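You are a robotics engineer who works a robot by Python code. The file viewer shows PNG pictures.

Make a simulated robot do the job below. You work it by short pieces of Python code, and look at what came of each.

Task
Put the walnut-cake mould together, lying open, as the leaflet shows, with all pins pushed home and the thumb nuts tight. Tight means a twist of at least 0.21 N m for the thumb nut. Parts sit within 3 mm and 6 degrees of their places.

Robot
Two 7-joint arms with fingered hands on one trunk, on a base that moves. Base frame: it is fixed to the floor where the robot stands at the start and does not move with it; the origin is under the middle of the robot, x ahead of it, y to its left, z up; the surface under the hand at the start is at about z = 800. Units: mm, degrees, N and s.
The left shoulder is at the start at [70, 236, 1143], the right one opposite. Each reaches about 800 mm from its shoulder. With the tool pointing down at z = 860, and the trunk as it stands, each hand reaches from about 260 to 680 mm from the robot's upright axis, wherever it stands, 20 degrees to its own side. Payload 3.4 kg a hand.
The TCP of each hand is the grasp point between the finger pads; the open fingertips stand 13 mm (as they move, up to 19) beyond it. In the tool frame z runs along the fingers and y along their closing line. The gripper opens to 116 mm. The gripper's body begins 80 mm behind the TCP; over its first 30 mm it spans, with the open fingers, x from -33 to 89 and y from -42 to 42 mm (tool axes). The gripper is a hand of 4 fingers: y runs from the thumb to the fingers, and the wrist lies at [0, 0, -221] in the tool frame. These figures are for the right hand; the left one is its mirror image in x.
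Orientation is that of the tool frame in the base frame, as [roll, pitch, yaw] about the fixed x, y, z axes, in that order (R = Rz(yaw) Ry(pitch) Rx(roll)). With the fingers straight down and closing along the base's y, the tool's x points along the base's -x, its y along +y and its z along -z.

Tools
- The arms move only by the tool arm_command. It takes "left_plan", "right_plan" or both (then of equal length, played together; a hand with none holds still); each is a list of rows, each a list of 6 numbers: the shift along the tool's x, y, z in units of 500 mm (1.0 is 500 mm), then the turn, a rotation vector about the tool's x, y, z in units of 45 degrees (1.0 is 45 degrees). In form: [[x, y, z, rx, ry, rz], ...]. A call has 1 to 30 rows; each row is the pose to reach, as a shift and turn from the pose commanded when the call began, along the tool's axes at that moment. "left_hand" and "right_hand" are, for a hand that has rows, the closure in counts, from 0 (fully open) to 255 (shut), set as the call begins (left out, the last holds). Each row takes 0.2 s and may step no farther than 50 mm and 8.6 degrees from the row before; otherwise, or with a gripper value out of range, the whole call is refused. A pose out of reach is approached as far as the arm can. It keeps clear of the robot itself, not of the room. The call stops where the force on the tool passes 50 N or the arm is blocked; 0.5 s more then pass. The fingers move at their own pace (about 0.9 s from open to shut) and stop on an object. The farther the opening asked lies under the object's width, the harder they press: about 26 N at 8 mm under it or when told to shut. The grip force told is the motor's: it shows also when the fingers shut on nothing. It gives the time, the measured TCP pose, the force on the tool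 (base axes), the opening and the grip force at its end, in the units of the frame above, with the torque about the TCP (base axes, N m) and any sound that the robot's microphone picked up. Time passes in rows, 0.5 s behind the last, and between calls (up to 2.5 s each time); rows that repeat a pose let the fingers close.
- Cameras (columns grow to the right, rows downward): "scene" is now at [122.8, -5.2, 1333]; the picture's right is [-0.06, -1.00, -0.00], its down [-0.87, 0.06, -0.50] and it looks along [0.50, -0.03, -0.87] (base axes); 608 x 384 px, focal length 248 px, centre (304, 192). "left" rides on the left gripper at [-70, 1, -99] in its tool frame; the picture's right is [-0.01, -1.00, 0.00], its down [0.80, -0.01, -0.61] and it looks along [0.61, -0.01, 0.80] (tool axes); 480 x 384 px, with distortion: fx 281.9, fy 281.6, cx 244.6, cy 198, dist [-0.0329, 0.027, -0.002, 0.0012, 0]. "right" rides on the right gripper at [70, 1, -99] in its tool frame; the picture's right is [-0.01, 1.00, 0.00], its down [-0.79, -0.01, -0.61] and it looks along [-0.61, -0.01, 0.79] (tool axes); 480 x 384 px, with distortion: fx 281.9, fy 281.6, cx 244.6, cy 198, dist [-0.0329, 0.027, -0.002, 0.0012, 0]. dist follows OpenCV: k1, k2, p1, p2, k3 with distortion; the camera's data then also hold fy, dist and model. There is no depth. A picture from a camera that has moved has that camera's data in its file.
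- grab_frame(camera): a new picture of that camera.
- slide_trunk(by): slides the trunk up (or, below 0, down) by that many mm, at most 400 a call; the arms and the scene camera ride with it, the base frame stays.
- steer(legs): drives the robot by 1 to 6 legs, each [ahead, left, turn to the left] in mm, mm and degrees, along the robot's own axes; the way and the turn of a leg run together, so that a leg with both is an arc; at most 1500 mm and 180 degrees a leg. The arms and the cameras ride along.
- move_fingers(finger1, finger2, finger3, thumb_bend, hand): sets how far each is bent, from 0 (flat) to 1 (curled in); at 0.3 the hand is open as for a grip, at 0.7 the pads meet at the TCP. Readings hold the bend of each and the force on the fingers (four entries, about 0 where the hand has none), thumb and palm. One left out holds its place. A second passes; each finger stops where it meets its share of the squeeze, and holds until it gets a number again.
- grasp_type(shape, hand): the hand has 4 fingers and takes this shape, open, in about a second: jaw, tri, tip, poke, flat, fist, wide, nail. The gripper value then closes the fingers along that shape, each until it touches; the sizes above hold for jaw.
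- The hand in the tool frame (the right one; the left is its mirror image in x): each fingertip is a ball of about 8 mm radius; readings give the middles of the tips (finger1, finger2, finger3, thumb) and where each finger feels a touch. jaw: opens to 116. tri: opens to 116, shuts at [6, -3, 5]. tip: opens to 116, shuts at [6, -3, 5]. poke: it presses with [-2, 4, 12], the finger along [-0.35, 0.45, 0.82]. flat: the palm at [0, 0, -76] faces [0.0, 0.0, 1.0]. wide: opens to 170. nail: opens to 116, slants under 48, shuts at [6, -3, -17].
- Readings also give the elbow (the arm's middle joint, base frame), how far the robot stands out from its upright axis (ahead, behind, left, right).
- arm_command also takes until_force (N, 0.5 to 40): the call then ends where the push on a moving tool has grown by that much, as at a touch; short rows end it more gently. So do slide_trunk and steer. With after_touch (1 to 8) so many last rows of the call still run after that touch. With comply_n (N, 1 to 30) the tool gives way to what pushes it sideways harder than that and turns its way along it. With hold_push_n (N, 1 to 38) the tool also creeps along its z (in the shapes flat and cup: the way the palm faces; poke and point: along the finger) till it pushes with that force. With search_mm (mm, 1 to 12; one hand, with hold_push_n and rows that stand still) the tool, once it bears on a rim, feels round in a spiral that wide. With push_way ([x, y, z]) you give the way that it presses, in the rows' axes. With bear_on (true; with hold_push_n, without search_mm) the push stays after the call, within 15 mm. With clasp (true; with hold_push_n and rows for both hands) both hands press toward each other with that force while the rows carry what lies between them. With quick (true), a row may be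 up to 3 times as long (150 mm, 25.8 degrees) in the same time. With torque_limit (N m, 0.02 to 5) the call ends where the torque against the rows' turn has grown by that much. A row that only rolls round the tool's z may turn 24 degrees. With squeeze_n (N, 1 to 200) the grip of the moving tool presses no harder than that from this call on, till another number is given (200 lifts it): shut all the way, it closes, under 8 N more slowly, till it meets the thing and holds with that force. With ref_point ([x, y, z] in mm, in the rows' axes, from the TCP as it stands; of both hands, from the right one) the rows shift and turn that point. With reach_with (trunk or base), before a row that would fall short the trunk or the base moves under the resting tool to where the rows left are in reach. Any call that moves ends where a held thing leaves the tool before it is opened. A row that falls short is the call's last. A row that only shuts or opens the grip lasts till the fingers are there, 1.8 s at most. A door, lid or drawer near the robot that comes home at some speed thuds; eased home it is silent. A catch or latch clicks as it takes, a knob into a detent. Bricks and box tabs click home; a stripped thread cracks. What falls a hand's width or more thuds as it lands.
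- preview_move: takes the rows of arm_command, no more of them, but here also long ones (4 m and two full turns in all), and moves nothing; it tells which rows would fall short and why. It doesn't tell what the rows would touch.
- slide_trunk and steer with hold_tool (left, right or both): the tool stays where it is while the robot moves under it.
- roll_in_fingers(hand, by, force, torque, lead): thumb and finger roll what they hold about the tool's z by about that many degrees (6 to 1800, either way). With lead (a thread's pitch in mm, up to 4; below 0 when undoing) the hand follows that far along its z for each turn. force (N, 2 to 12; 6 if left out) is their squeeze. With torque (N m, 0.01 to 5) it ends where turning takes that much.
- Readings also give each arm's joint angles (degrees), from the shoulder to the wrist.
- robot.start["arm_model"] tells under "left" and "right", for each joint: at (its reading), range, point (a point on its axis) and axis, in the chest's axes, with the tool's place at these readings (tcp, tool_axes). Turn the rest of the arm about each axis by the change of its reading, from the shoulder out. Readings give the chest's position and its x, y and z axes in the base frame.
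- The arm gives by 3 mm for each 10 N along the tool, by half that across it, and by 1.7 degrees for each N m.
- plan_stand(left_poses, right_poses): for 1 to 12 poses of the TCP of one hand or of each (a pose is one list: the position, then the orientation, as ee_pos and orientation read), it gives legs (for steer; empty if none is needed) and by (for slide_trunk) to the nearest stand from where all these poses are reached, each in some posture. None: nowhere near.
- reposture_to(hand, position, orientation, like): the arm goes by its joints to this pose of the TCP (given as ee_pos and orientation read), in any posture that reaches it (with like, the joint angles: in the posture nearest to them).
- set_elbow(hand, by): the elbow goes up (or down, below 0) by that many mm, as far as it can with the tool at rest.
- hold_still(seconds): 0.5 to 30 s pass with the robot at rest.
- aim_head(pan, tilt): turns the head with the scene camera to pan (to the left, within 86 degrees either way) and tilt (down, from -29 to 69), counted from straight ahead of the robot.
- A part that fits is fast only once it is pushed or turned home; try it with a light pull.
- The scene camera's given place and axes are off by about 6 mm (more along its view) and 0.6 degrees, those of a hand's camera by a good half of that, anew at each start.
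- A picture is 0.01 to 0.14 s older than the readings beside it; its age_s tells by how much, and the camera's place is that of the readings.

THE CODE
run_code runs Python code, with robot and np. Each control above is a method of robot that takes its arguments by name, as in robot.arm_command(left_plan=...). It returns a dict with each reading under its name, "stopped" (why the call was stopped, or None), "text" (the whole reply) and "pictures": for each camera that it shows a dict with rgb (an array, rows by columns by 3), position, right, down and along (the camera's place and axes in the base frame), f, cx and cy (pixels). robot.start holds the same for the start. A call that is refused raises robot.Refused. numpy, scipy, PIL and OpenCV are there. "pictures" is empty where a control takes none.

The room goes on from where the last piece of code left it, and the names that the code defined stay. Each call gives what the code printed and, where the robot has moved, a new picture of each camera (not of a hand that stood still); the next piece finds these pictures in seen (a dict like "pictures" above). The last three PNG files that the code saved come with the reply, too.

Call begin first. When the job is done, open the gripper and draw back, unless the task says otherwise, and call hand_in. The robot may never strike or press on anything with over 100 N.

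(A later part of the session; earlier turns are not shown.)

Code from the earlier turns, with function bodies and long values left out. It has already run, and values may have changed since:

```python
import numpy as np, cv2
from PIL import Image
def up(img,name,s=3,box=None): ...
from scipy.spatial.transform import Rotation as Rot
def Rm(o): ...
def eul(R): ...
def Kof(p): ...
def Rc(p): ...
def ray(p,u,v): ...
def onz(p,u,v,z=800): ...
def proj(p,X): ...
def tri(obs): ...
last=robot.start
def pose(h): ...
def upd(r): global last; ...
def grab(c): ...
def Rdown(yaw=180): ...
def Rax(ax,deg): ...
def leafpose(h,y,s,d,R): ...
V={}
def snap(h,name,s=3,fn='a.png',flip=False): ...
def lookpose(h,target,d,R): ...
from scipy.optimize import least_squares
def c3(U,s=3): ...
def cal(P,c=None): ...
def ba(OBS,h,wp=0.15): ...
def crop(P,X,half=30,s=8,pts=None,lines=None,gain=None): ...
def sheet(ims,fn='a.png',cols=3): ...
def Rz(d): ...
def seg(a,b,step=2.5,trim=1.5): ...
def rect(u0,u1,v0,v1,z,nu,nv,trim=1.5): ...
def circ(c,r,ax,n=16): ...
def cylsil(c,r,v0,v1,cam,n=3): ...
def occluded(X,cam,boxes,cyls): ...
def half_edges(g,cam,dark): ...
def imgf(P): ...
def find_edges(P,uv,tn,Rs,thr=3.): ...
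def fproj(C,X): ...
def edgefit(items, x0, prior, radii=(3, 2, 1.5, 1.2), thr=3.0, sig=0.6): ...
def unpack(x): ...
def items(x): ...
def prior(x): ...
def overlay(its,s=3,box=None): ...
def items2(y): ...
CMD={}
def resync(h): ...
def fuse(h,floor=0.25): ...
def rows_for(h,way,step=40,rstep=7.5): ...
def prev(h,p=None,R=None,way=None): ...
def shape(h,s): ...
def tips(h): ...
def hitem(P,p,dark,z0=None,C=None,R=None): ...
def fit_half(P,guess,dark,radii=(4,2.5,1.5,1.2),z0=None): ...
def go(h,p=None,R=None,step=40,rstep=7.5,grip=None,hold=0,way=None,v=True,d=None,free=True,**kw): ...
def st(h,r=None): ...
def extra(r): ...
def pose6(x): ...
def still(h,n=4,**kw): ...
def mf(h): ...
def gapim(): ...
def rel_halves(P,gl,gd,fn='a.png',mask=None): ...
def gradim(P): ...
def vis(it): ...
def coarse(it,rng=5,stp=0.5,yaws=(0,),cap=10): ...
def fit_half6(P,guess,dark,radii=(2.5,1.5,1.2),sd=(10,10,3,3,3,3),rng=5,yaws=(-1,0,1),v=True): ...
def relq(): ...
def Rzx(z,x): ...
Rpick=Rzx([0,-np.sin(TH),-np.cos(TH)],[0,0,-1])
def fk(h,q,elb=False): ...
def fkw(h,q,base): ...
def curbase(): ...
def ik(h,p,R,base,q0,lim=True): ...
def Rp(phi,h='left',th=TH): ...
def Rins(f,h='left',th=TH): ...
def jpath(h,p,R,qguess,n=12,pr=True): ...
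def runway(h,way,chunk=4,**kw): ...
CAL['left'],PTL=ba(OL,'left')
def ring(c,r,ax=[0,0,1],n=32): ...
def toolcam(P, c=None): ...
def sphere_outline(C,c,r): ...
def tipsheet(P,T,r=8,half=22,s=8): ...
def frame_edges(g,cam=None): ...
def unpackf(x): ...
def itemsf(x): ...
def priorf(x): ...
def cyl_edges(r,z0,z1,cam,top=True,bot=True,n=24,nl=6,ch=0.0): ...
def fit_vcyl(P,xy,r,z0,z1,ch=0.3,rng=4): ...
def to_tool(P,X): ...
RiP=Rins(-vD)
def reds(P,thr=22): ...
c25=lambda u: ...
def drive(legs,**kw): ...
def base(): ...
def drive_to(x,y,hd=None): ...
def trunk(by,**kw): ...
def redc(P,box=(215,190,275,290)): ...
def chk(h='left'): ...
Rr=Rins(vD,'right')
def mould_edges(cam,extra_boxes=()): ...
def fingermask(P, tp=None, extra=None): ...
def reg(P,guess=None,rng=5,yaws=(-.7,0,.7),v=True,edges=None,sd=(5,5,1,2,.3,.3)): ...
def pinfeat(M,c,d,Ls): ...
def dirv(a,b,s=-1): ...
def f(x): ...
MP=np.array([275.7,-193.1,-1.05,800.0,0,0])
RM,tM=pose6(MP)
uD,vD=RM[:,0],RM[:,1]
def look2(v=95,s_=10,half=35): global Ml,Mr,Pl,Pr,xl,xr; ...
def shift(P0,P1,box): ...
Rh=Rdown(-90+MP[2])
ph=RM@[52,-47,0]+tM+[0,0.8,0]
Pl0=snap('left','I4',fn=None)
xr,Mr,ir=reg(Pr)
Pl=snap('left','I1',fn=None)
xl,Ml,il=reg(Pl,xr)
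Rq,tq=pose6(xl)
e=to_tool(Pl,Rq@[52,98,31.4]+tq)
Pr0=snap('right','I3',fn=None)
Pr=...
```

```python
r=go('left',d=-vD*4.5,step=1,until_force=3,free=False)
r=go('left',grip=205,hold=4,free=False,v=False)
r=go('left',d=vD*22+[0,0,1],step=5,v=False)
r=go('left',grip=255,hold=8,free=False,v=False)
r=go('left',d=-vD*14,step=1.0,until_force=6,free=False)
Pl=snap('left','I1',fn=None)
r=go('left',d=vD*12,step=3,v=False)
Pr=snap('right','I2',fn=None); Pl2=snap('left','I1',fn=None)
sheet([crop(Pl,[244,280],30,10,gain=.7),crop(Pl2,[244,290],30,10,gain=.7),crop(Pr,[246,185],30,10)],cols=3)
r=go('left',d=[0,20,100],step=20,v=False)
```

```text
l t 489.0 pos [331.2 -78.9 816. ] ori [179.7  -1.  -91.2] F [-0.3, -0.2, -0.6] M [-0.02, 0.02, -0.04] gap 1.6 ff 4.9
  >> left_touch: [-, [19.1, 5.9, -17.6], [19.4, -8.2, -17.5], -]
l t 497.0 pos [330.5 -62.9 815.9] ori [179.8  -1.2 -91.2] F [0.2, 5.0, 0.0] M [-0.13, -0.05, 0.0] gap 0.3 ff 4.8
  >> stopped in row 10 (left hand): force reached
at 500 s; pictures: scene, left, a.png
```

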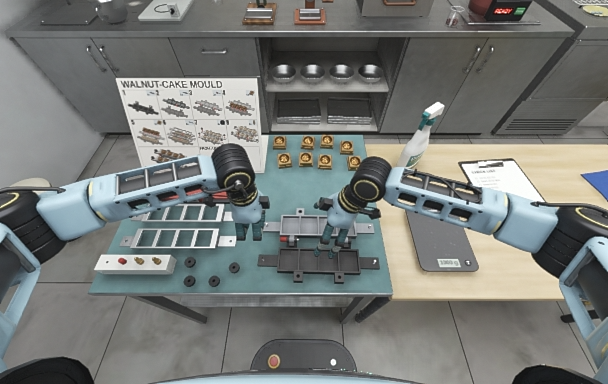

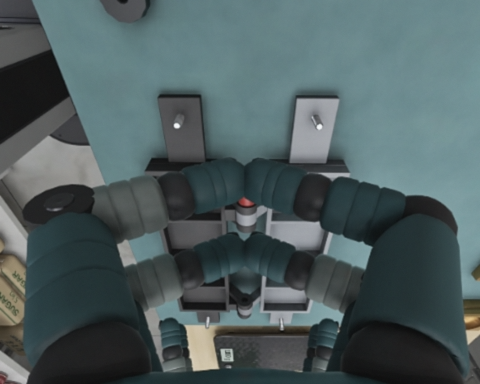

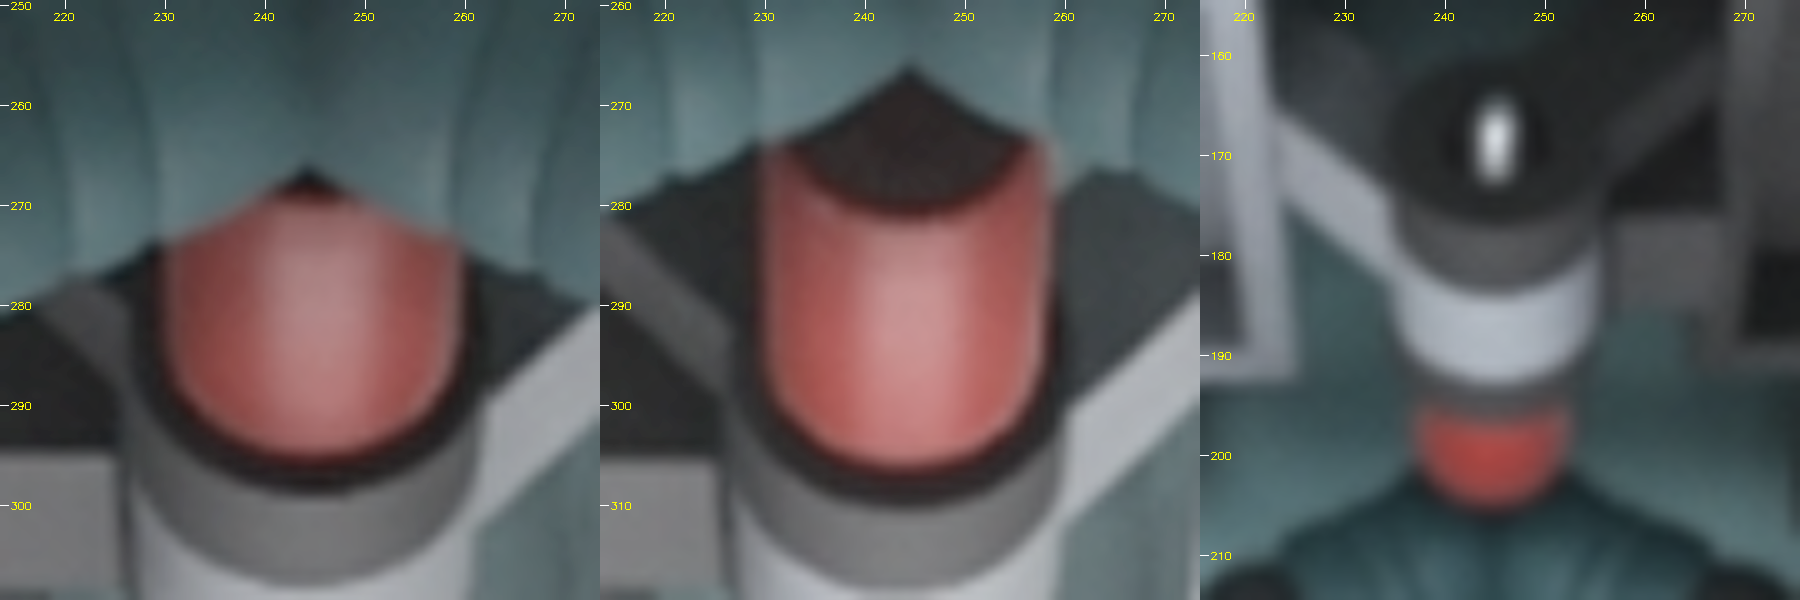

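```python
r=go('right',way=[([320,-300,980],Rdown(240)),([240,-470,1060],Rdown(170))],v=False)
r=go('left',[300,100,1000],Rdown(-90),v=False)
r=drive_to(-80,10,0)
pin2=np.r_[PTL['hp2'][:2],850.0]; NL=np.array([19,0,-16.0])
ppick=pin2-Rpick@NL
r=go('left',[330,300,1000],Rdown(-90),v=False,grip=195)
w=jpath('left',ppick+[0,25,80],Rpick,[20,80,-70,85,-19,82,126])
r=runway('left',w,chunk=6)
r=go('left',ppick+[0,16,12],Rpick,step=12,until_force=3)
P=snap('left','J1',fn=None)
x,it=fit_vcyl(P,pin2,6.7,839,856.3); print(x,to_tool(P,[x[0],x[1],850+x[2]]),tips('left'))
Image.fromarray(overlay([it],8,(180,170,310,290))).save('a.png')
```

```text
base [-83.2, 8.1, 0.4] stop None [448.0, 263.0, 554.0, 573.0]
target q [ 26.  79. -67.  82. -20.  75. 141.] 0.0
l t 515.1 pos [260.  318.7 943.2] ori [-179.9   70.    90. ] F [-1.2, -1.1, 0.1] M [0.01, -0.03, 0.06] gap 27.5 ff 0.0
[34.5, 80.0, -76.7, 82.5, -17.7, 74.7, 139.9]
l t 518.3 pos [261.3 311.4 874.4] ori [-180.   70.   90.] F [0.3, -0.3, -1.0] M [0.0, 0.02, -0.02] gap 27.5 ff 0.1
[260.32 314.98   0.89] [24.93  0.27  3.  ] [[-18.8  21.5 -17.8]
 [ 18.2  22.1 -17.4]
 [ 18.5 -22.3 -17.8]
 [-18.9 -20.4 -17.7]]
at 518 s; pictures: scene, right, left, a.png
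```

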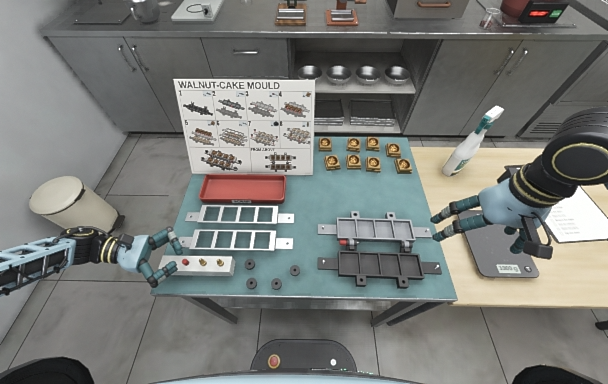

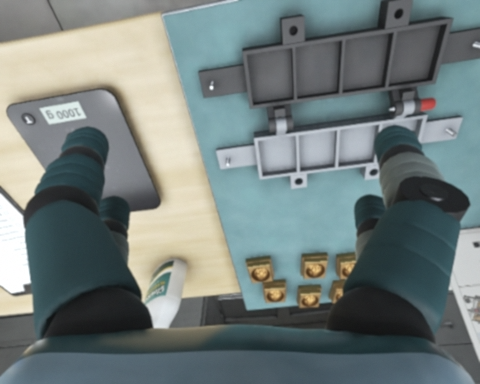

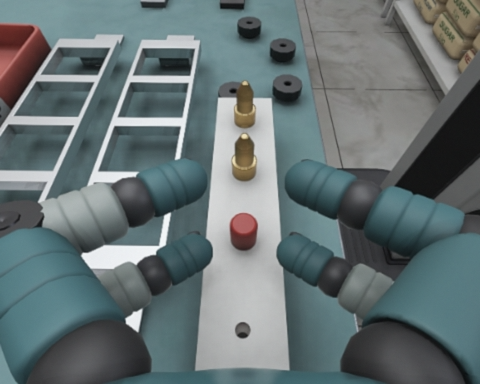

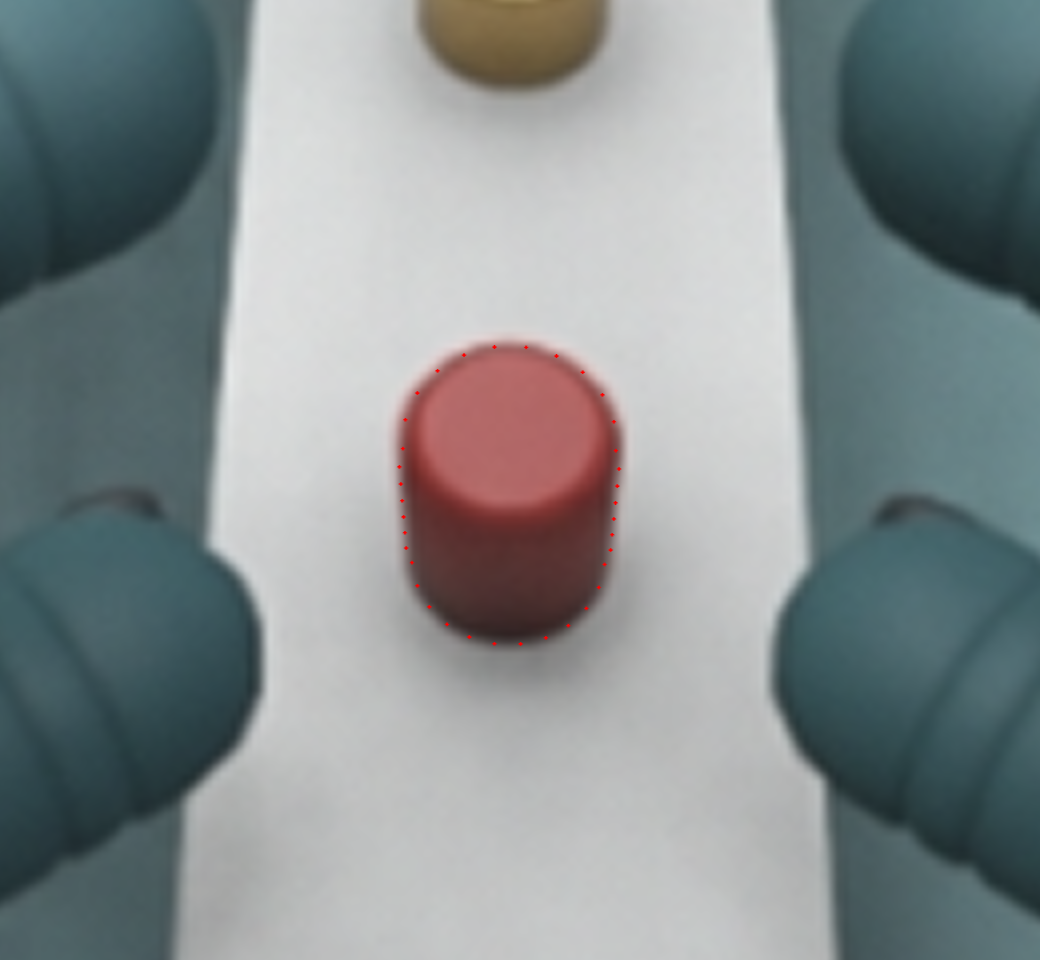

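```python
e=to_tool(P,[x[0],x[1],850+x[2]])
r=go('left',d=Rpick@(e-NL),step=4,until_force=3)
P=snap('left','J2',fn=None); x,it=fit_vcyl(P,pin2,6.7,839,856.3); e=to_tool(P,[x[0],x[1],850+x[2]]); print(e)
if np.linalg.norm(e-NL)>0.7: r=go('left',d=Rpick@(e-NL)*0.8,v=False)
r=go('left',grip=255,hold=8,free=False,squeeze_n=5); print(tips('left'),r['left_finger forces'])
chk(); im1=crop(V['chk'],[244,255],50,7)
r=go('left',d=[0,0,12],step=2,until_force=3); chk()
im2=crop(V['chk'],[244,255],50,7); sheet([im1,im2],cols=2)
```

```text
l t 519.8 pos [261.4 294.7 862.2] ori [-180.   70.   90.] F [0.7, -0.8, -0.4] M [-0.02, -0.02, 0.03] gap 27.5 ff 0.0
[ 18.14  -0.68 -17.14]
l t 523.1 pos [262.3 296.  862.8] ori [180.   70.   89.8] F [-0.8, 0.1, 0.3] M [-0.02, -0.01, -0.02] gap 2.2 ff 5.3
  >> left_touch: [-, [18.3, 6.9, -17.2], [17.9, -7.6, -16.8], -]
[[-18.9   7.1 -18.3]
 [ 19.   13.3 -17.7]
 [ 18.8 -12.7 -18. ]
 [-19.3  -6.  -17.7]] [0.0, 4.3, 4.2, 0.0, 0.0, 0.0]
   pin 523.1 [244.1  249.17 963.   231.   270.  ] [None, [18.3, 6.9, -17.2], [17.9, -7.6, -16.8], None]
l t 524.8 pos [261.6 295.8 875.9] ori [180.   70.   89.9] F [0.8, -0.3, 0.3] M [0.0, -0.02, 0.03] gap 2.2 ff 5.2
  >> left_touch: [-, [17.2, 6.1, -16.5], [17.5, -7.1, -17.5], -]
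   pin 524.8 [244.14 249.24 965.   231.   270.  ] [None, [17.2, 6.1, -16.5], [17.5, -7.1, -17.5], None]
at 525 s; pictures: scene, left, a.png
```

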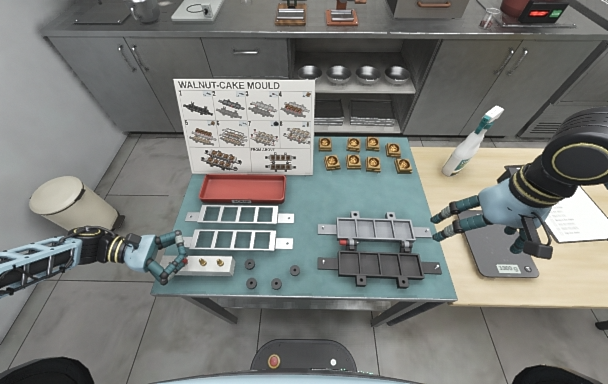

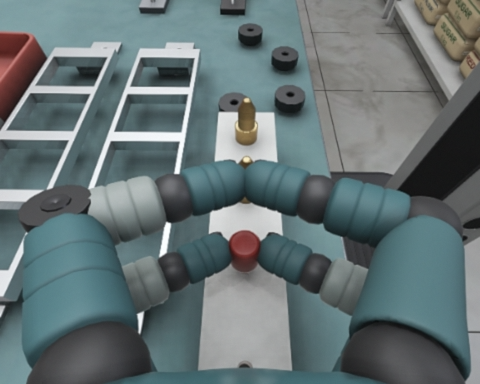

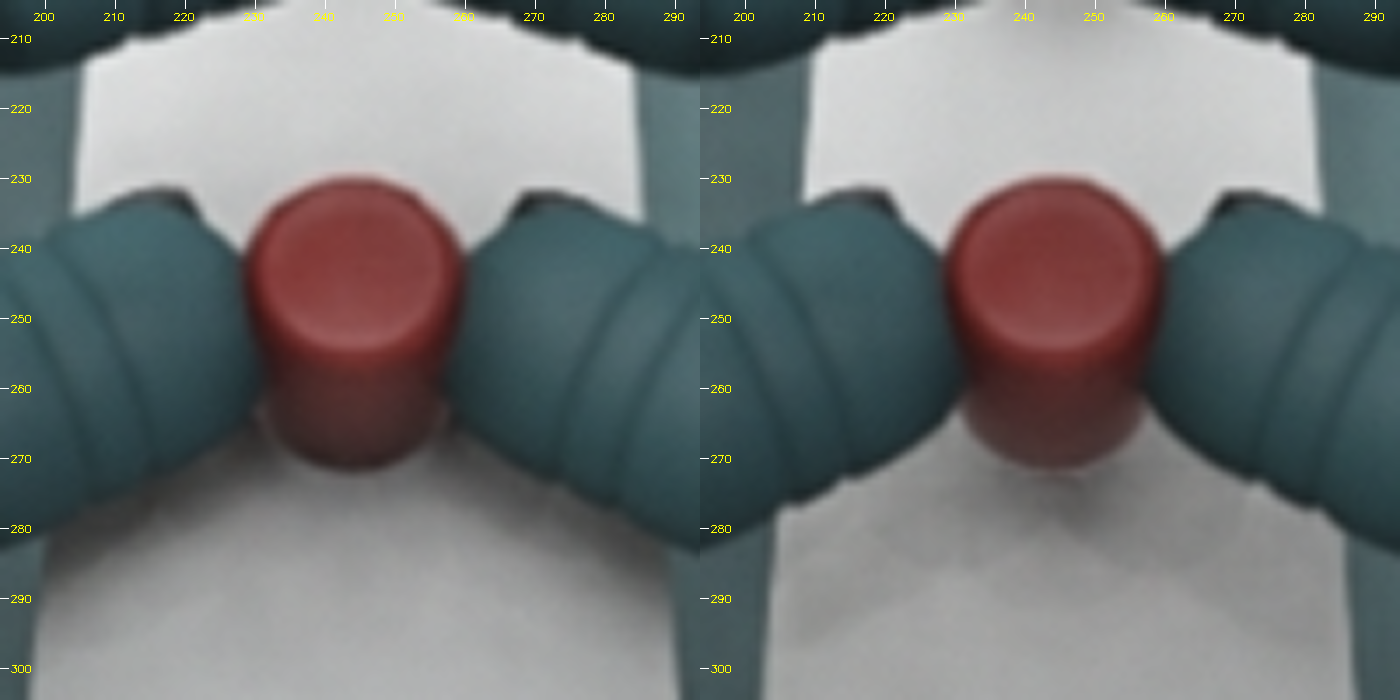

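```python
r=go('left',d=[0,0,45],step=4,until_force=4,v=False); chk()
r=go('left',[370,250,955],step=12,v=False); chk()
w=jpath('left',[370,100,950],RiP,[56,40,-85,110,-110,60,60])
for i in range(0,12,2):
    r=go('left',way=w[i:i+2],step=12,rstep=3,v=False); c=chk()
    if c is None or r.get('stopped') or abs(c[1]-249.2)>3: break
st('left'); print(last['left_joint angles'])
sheet([crop(V['chk'],[244,260],50,9)],cols=1)
```

```text
pin 527.6 [244.12 248.3  968.   229.   269.  ] [None, [17.7, 6.4, -16.6], [17.8, -6.7, -17.1], None]
   pin 530.3 [243.93 248.95 977.   230.   270.  ] [None, [17.8, 7.7, -17.4], [17.5, -7.3, -16.7], None]
target q [ 63.  44. -80. 102. -99.  69.  53.] 0.0
   pin 532.6 [ 243.32  249.05 1023.    230.    271.  ] [None, [18.7, 6.7, -16.9], [18.1, -7.5, -17.2], None]
   pin 535.0 [ 239.45  262.43 2036.    222.    289.  ] [None, [17.3, 6.7, -17.3], [18.3, -6.7, -16.2], None]
l t 535.0 pos [372.5 199.7 953.6] ori [134.5  34.9  11.2] F [0.0, 0.4, -0.8] M [0.01, -0.02, 0.02] gap 1.9 ff 5.2
  >> left_touch: [-, [17.3, 6.7, -17.3], [18.3, -6.7, -16.2], -]
[56.9, 52.7, -76.9, 73.2, -48.5, 77.6, 120.1]
at 535 s; pictures: scene, left, a.png
```

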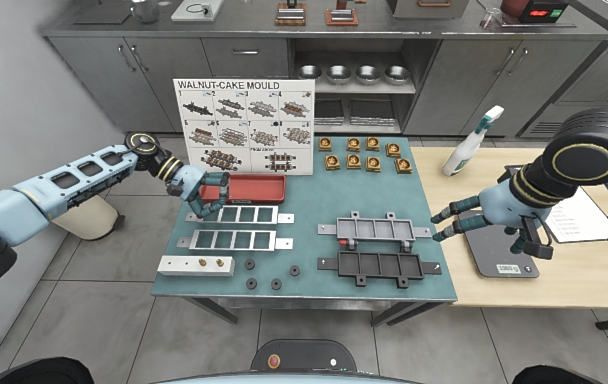

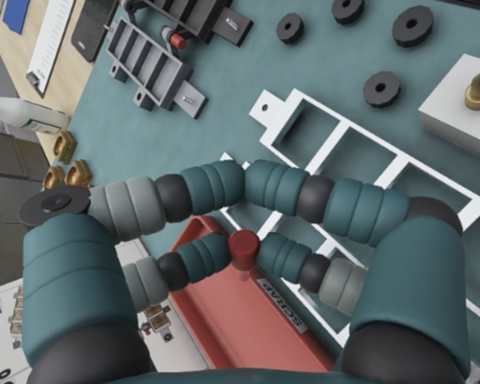

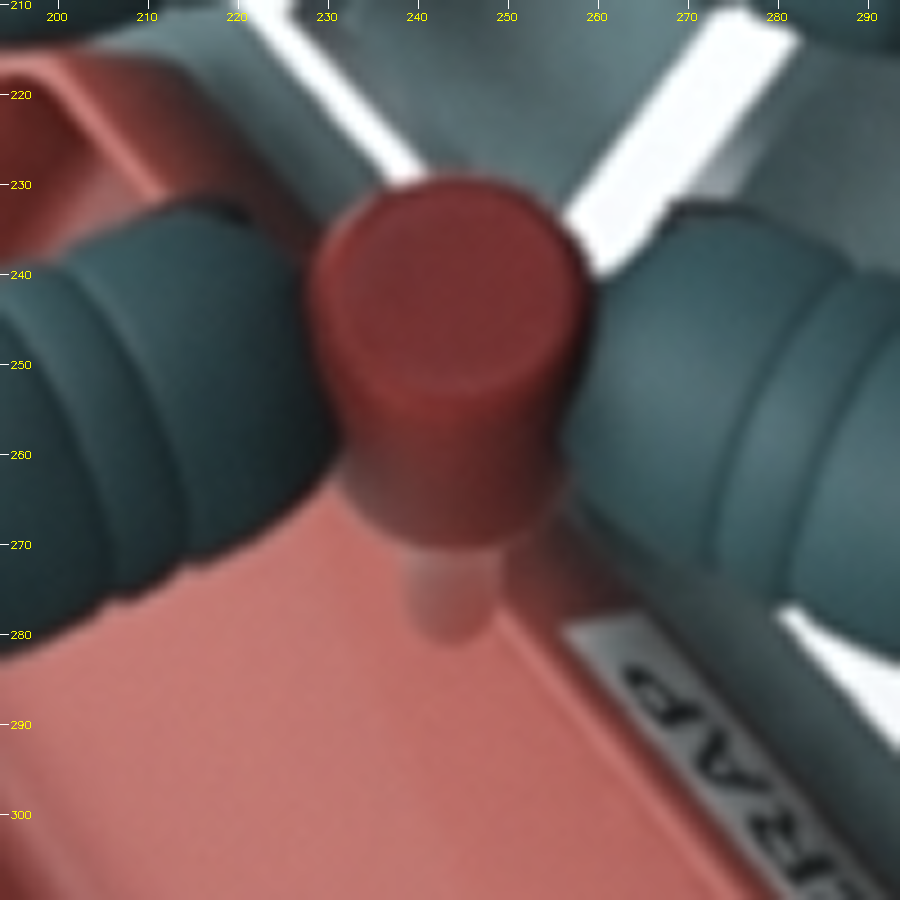

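```python
ims=[]
for i in range(4,12,2):
    r=go('left',way=w[i:i+2],step=12,rstep=3,v=False); c=chk(); ims.append(crop(V['chk'],[244,260],40,5))
    if r.get('stopped') or not last.get('left_touch'): break
st('left'); print(last['left_joint angles'])
sheet(ims,cols=4)
```

```text
pin 537.8 [ 249.87  258.61 1630.    230.    289.  ] [None, [18.5, 7.8, -16.9], [18.9, -7.4, -17.0], None]
   pin 540.6 [ 241.96  251.92 1069.    230.    289.  ] [None, [17.8, 6.7, -17.1], [18.2, -7.0, -16.3], None]
   pin 543.4 [243.67 249.47 993.   230.   270.  ] [None, [17.9, 8.0, -16.2], [17.9, -7.5, -18.0], None]
   pin 546.4 [ 244.1  249.3 1022.   230.   269. ] [None, [17.1, 7.3, -16.8], [17.6, -6.3, -16.5], None]
l t 546.4 pos [371.   99.4 950.4] ori [-180.   -19.7  -91. ] F [0.2, -0.1, 0.3] M [-0.01, 0.0, 0.02] gap 1.9 ff 4.9
  >> left_touch: [-, [17.1, 7.3, -16.8], [17.6, -6.3, -16.5], -]
[66.7, 44.3, -84.1, 102.6, -97.1, 67.0, 54.2]
at 546 s; pictures: scene, left, a.png
```

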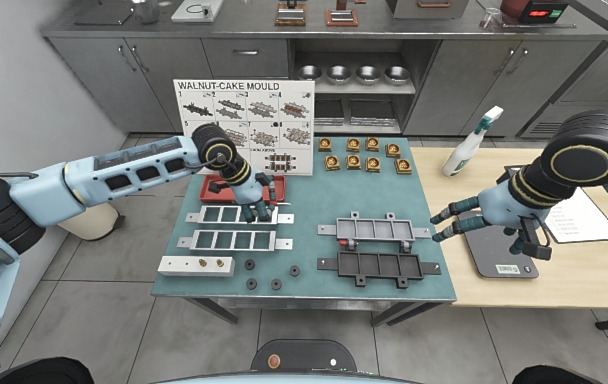

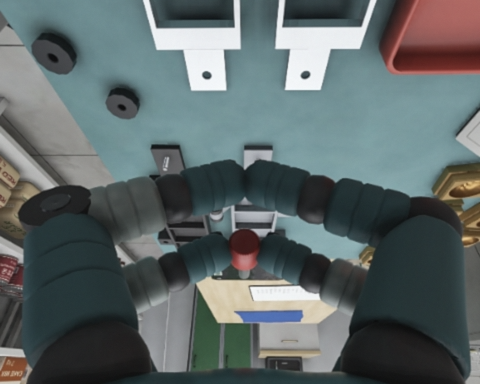

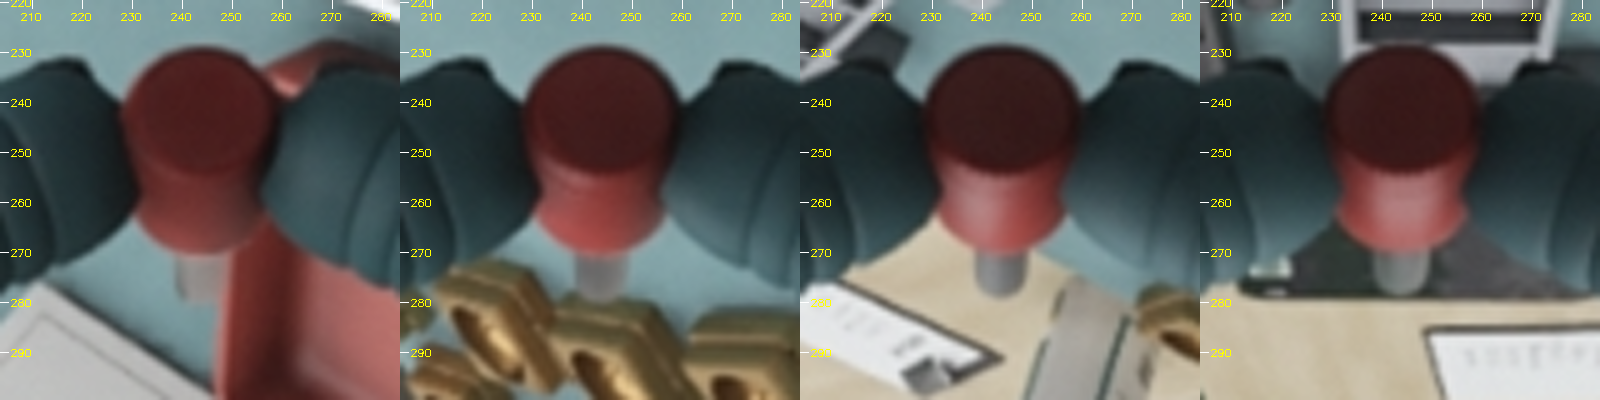

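```python
r=drive_to(-90,-400,0); chk(); print(last['left_ee_pos'],last['right_ee_pos'])
RiM=Rins(vD)
R1=Rz(-90)@CMD['left'][1]
r=go('left',[350,-290,950],R1,step=12,rstep=4,v=False); chk()
pre=RM@[52,-165,31.4+50]+tM-RiM@NL; print(pre)
prev('left',pre,RiM)
r=go('left',pre+[0,0,40],RiM,step=12,rstep=4,v=False); chk()
r=go('left',pre,RiM,step=10,until_force=3); chk(); print(last['left_joint angles'])
```

```text
base [-89.2, -404.0, -0.2] stop None [519.0, 263.0, 471.0, 577.0]
  >> left_touch: [-, [17.5, 7.0, -16.9], [17.4, -6.4, -17.1], -]
   pin 549.5 [ 244.1   248.86 1014.    229.    270.  ] [None, [17.5, 7.0, -16.9], [17.4, -6.4, -17.1], None]
[363.2, -316.3, 949.9] [243.5, -720.0, 1059.6]
   pin 554.7 [244.51 247.02 982.   228.   268.  ] [None, [17.9, 6.3, -16.6], [18.1, -5.3, -17.2], None]
[ 324.44 -371.4   859.87]
every row is in reach
   pin 559.9 [243.93 245.87 955.   227.   266.  ] [None, [18.5, 7.2, -16.8], [18.4, -5.5, -15.8], None]
l t 561.9 pos [ 323.9 -371.1  860.9] ori [-180.   -19.8   89. ] F [0.2, -0.1, 0.6] M [-0.01, -0.02, 0.02] gap 1.8 ff 4.2
  >> left_touch: [-, [18.1, 7.2, -16.0], [18.1, -6.5, -16.3], -]
   pin 561.9 [243.93 245.62 977.   225.   266.  ] [None, [18.1, 7.2, -16.0], [18.1, -6.5, -16.3], None]
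[71.3, 3.9, -107.6, 77.0, -109.3, 87.7, -101.0]
at 562 s; pictures: scene, right, left
```

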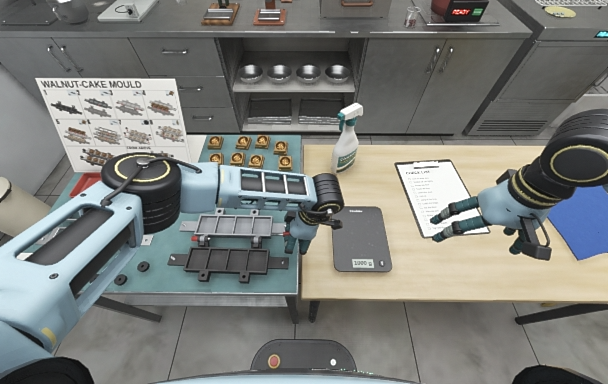

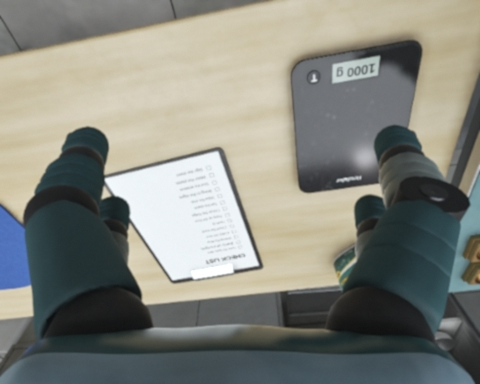

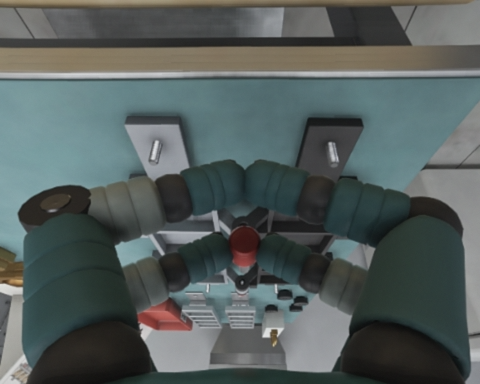

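```python
P=V['chk']; print(tips('left'),last['left_finger forces'])
sheet([crop(P,[244,255],40,12,gain=0.6)],cols=1)
```

```text
[[-18.9   7.1 -18.3]
 [ 19.   13.3 -17.7]
 [ 18.9 -12.1 -18. ]
 [-19.3  -6.  -17.7]] [0.1, 3.7, 3.8, 0.0, 0.0, 0.0]
at 562 s; pictures: a.png
```

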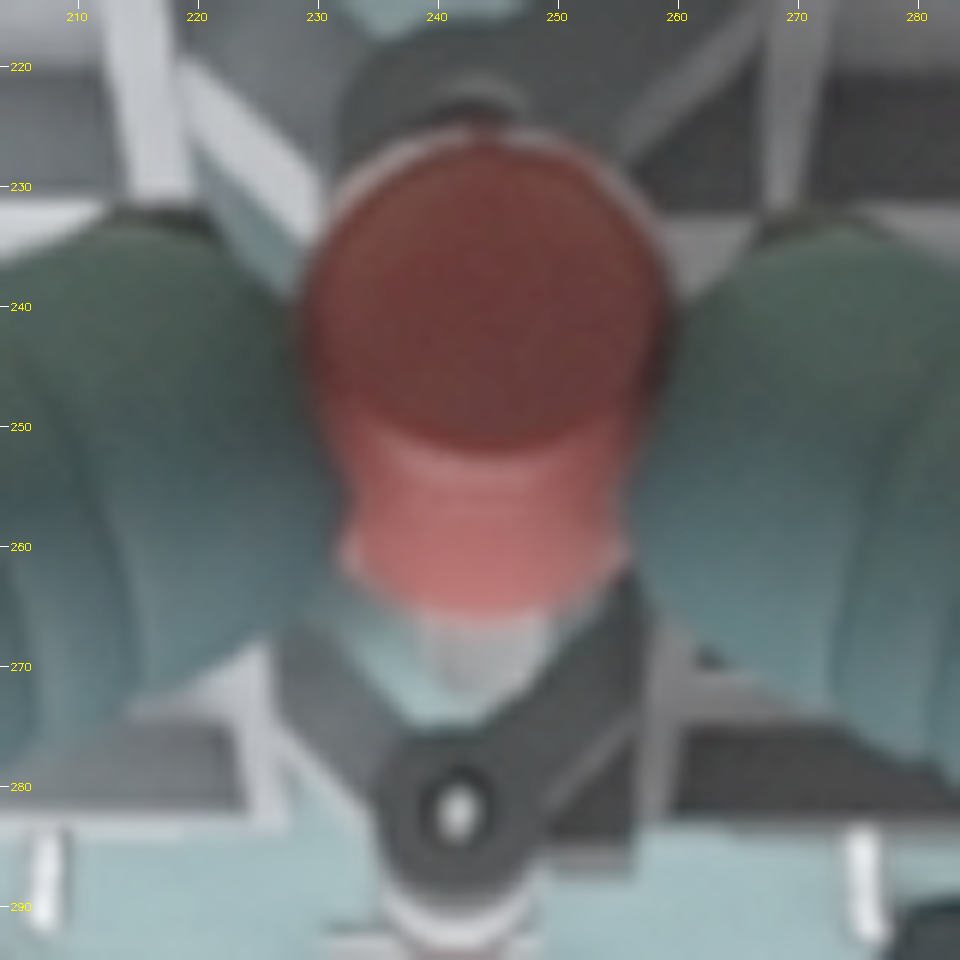

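```python
def pin_in_tool(P,rear,ftop,tipx,tipmax,x0,sx=0.7):
    T=toolcam(P)
    def f(x):
        d=Rz(x[3])@np.array([np.cos(np.radians(x[4])),0,np.sin(np.radians(x[4]))]); c=x[:3]
        rr=c-d*8.7; fr=c+d*8.7; tip=fr+d*33.3
        return np.r_[fproj(T,rr[None])[0]-rear,fproj(T,ring(fr-d*.5,6.6,d))[:,1].max()-ftop,fproj(T,tip[None])[0][0]-tipx,max(fproj(T,ring(tip,1.0,d))[:,1].max(),fproj(T,ring(tip-d*4,3.0,d))[:,1].max())-tipmax,(c[0]-x0)/sx]
    s=least_squares(f,[19,0,-15,0,10]); x=s.x; d=Rz(x[3])@np.array([np.cos(np.radians(x[4])),0,np.sin(np.radians(x[4]))]); print(x,s.fun); return x[:3],d
pin_in_tool(V['F6'],[243.7,233],272.3,242.5,303,19)
cT,dT=pin_in_tool(P,[244,239.5],266,243.3,272.7,20.5)
P['mask']=fingermask(P,extra=(225,215,265,280)); xl,Ml,il=reg(P)
Image.fromarray(overlay([il],3)).save('b.png')
Rq,tq=pose6(xl)
def mould_in_tool(P,x):
    Rq,tq=pose6(x); C=cal(P); T=toolcam(P); return Rc(T)@Rc(C).T@Rq, to_tool(P,tq)
Rt,tt=mould_in_tool(P,xl); print('pin in mould frame',Rt.T@(cT-tt),Rt.T@dT)
```

```text
[ 18.93   0.05 -14.25   0.2   -0.04] [ 0.01  0.49 -0.61 -0.02  0.18 -0.1 ]
[ 20.47  -0.12 -12.05   0.07  24.23] [ 0.    0.25 -0.37 -0.    0.14 -0.04]
reg [ 275.01 -194.87   -0.94  800.69   -0.01    0.12] [124] 0.27
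pin in mould frame [  50.08 -162.27   78.35] [ 0.    1.   -0.08]
at 562 s; pictures: b.png
```

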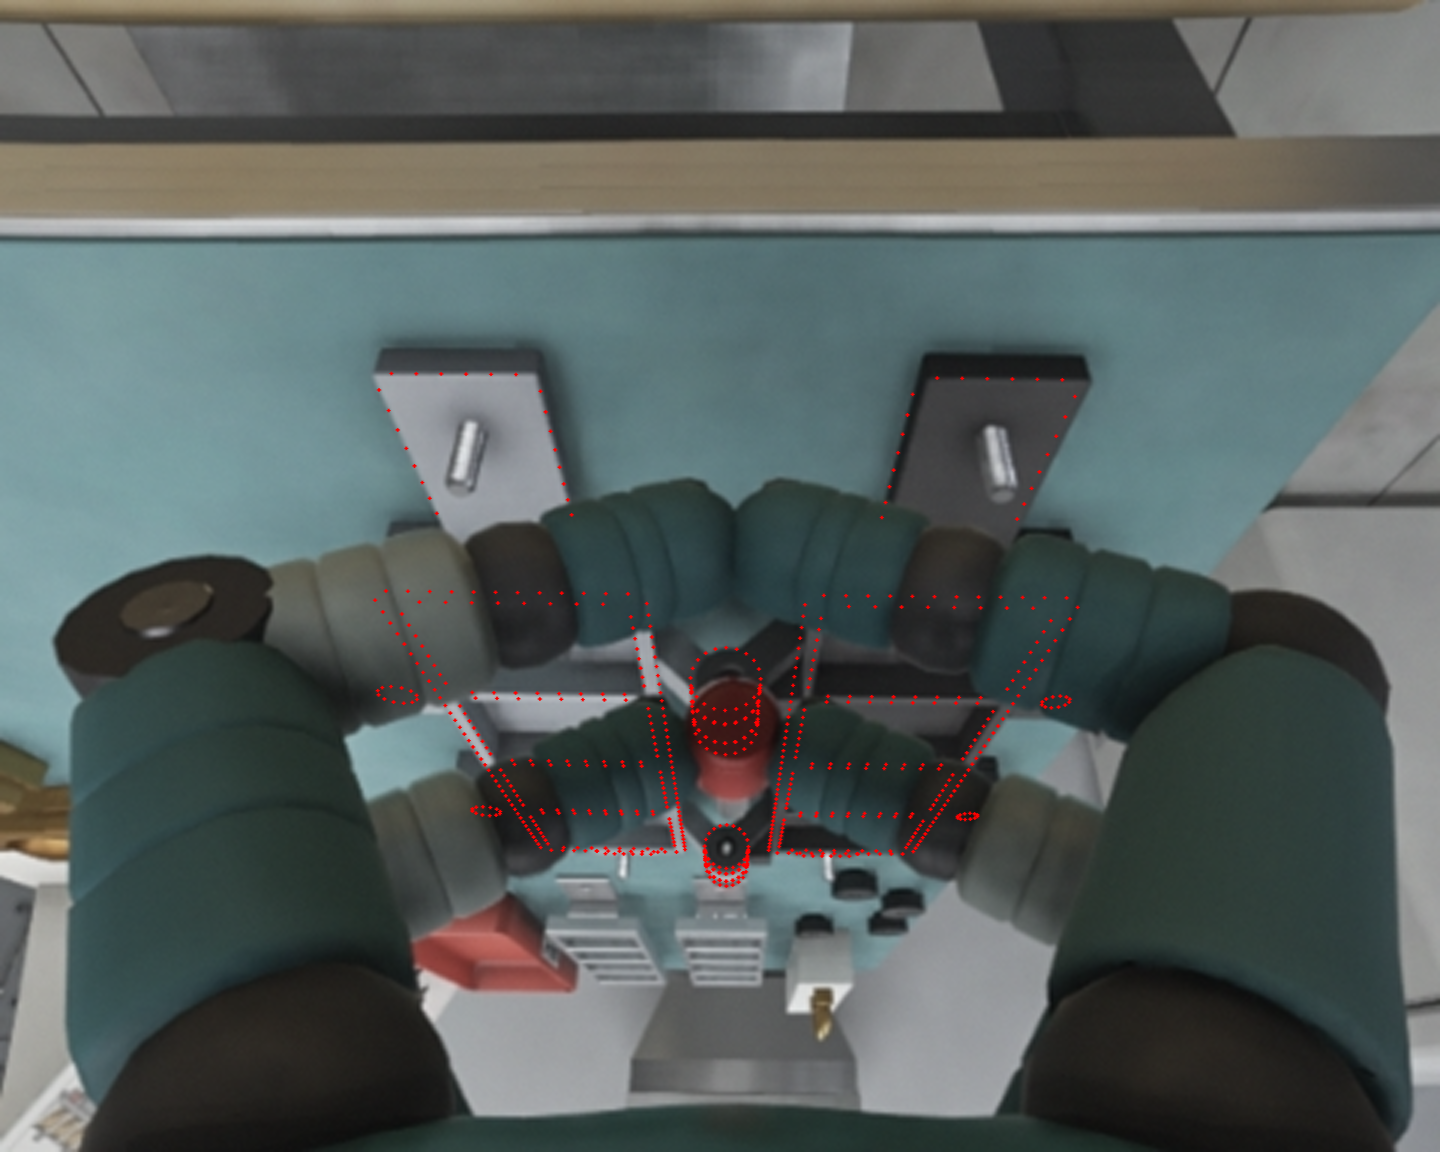

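```python
def rot_between(a,b):
    a=np.array(a)/np.linalg.norm(a);b=np.array(b)/np.linalg.norm(b); v=np.cross(a,b); n=np.linalg.norm(v)
    return np.eye(3) if n<1e-9 else Rot.from_rotvec(v/n*np.arctan2(n,a@b)).as_matrix()
p0,R0=CMD['left'][:2]
Rw=R0@Rt; tw=p0+R0@tt       # mould pose in my commanded frame
Rn=rot_between(R0@dT,Rw[:,1])@R0
cw=tw+Rw@[52,-(89.5+9+42),31.4]
r=go('left',cw-Rn@cT+[0,0,12],Rn,step=5,rstep=1.5,until_force=2.5,v=False)
r=go('left',cw-Rn@cT,Rn,step=2,until_force=2)
def look1(sg=-1):
    global Pl,xl,Ml
    Pl=snap('left','I1',fn=None); Pl['mask']=fingermask(Pl,extra=(225,215,265,285))
    xl,Ml,il=reg(Pl,xl); hole=np.array([52,sg*89.5,31.4]); ax=[[52,sg*(89.5+k),31.4] for k in(0,5,10,43.3,60.3)]
    L=[ring(hole,3.3,[0,1,0]),ring(hole,8.8,[0,1,0])]
    print(fproj(Ml,np.array(ax)))
    return crop(Ml,[244,262],42,10,pts=ax,lines=L,gain=0.6)
sheet([look1()],cols=1)
```

```text
l t 566.0 pos [ 325.7 -348.   812.3] ori [-180.   -24.3   89.1] F [1.0, 0.1, -0.2] M [-0.02, -0.03, 0.01] gap 1.8 ff 5.1
  >> left_touch: [-, [17.5, 7.5, -15.8], [18.3, -5.4, -15.5], -]
reg [ 275.44 -197.11   -1.    802.05   -0.35    0.03] [245] 0.23
[[244.78 274.72]
 [244.89 272.81]
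 [245.01 270.79]
 [246.03 253.76]
 [246.76 241.59]]
at 566 s; pictures: scene, left, a.png
```

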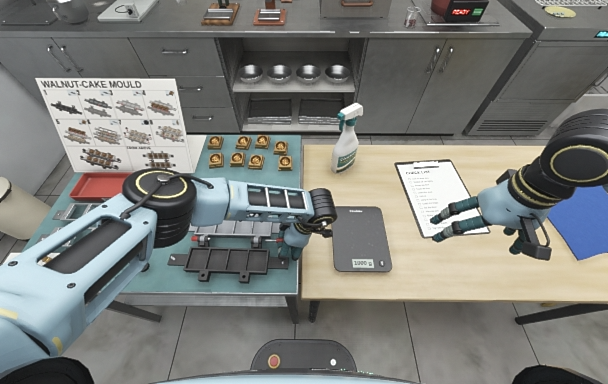

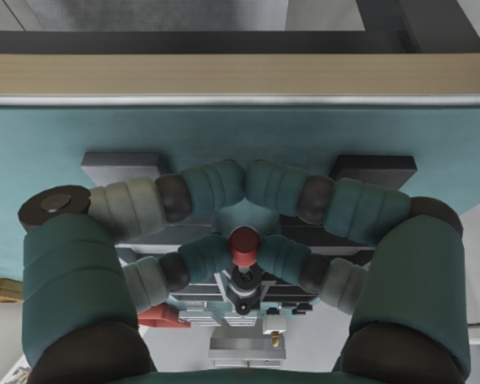

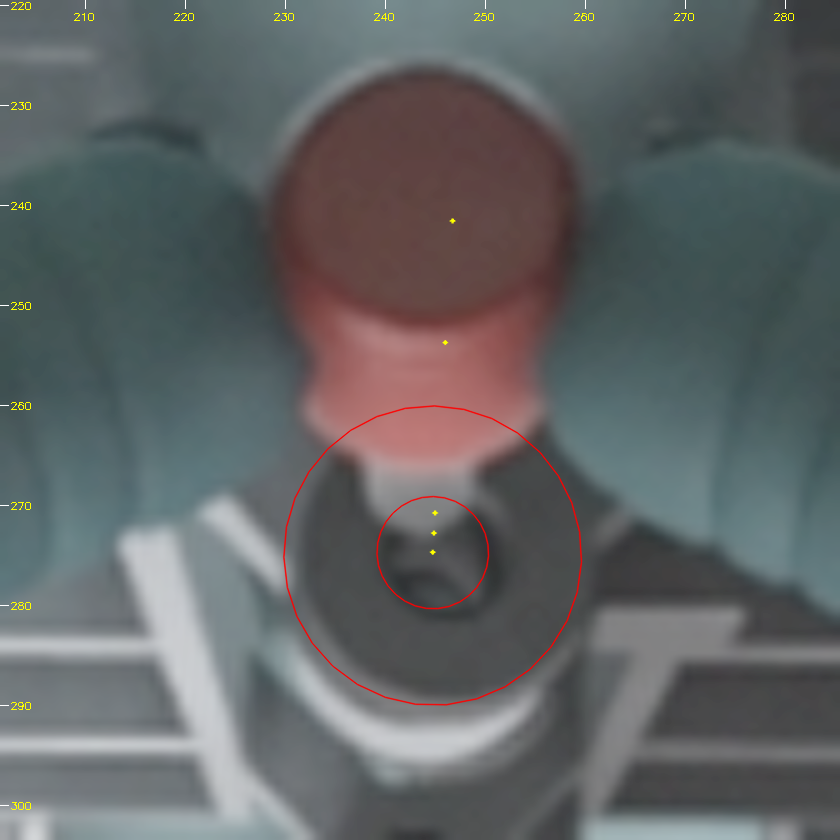

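```python
r=go('left',d=-uD*1.2+[0,0,1.1]+vD*5,step=1.5,until_force=2,free=False)
im1=look1()
sheet([im1],cols=1)
```

```text
l t 567.3 pos [ 324.3 -342.6  813.5] ori [-180.   -24.3   89.1] F [-0.2, -0.5, -0.2] M [-0.01, -0.02, 0.02] gap 1.8 ff 5.3
  >> left_touch: [-, [18.2, 7.3, -16.1], [18.7, -5.9, -15.9], -]
reg [ 276.07 -199.08   -1.02  801.46   -0.38   -0.05] [203] 0.16
[[242.79 270.26]
 [242.83 268.16]
 [242.88 265.94]
 [243.29 246.95]
 [243.59 233.18]]
at 567 s; pictures: scene, left, a.png
```

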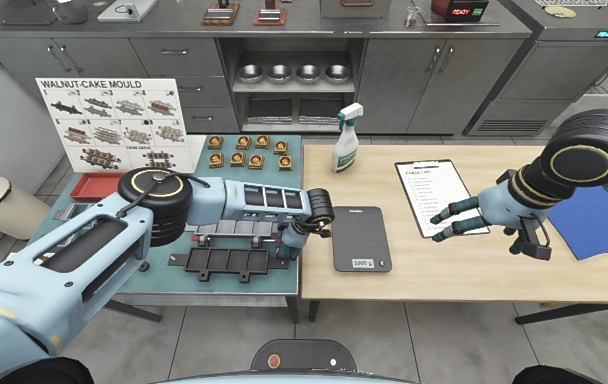

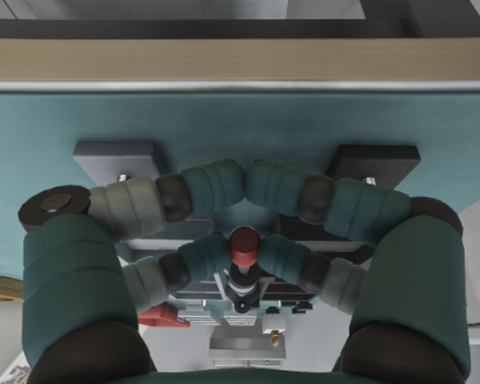

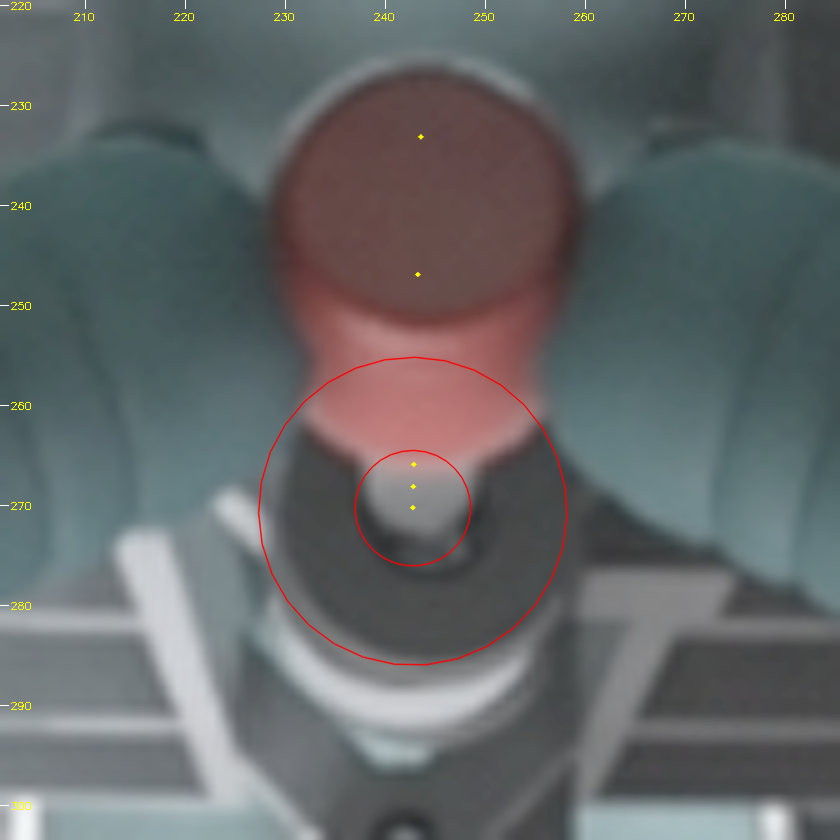

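```python
r=go('left',d=vD*12,step=1.0,until_force=2.5,free=False)
im1=look1()
if not r.get('stopped'):
    r=go('left',d=vD*12,step=1.0,until_force=2.5,free=False)
im2=look1()
sheet([im1,im2],cols=2)
```

```text
l t 570.3 pos [ 324.4 -331.4  813.6] ori [-180.   -24.3   89.1] F [-0.1, 0.7, 0.2] M [0.0, 0.03, 0.02] gap 1.8 ff 5.0
  >> left_touch: [-, [18.5, 7.1, -16.4], [17.8, -6.4, -16.0], -]
reg [ 274.37 -202.44   -1.02  800.86   -0.22    0.08] [177] 0.19
[[241.94 263.03]
 [241.98 260.46]
 [242.03 257.72]
 [242.4  233.77]
 [242.68 215.69]]
l t 572.3 pos [ 324.1 -326.   813.8] ori [-179.9  -24.3   89.2] F [0.3, -0.5, 0.4] M [0.03, 0.01, 0.0] gap 1.8 ff 4.5
  >> left_touch: [-, [18.1, 7.4, -15.9], [17.6, -5.8, -15.6], -]
  >> stopped in row 8 (left hand): force reached
reg [ 274.4  -200.7    -1.17  801.22   -0.12    0.  ] [168] 0.17
[[243.53 260.5 ]
 [243.65 257.79]
 [243.77 254.9 ]
 [244.87 229.46]
 [245.71 210.05]]
at 572 s; pictures: scene, left, a.png
```

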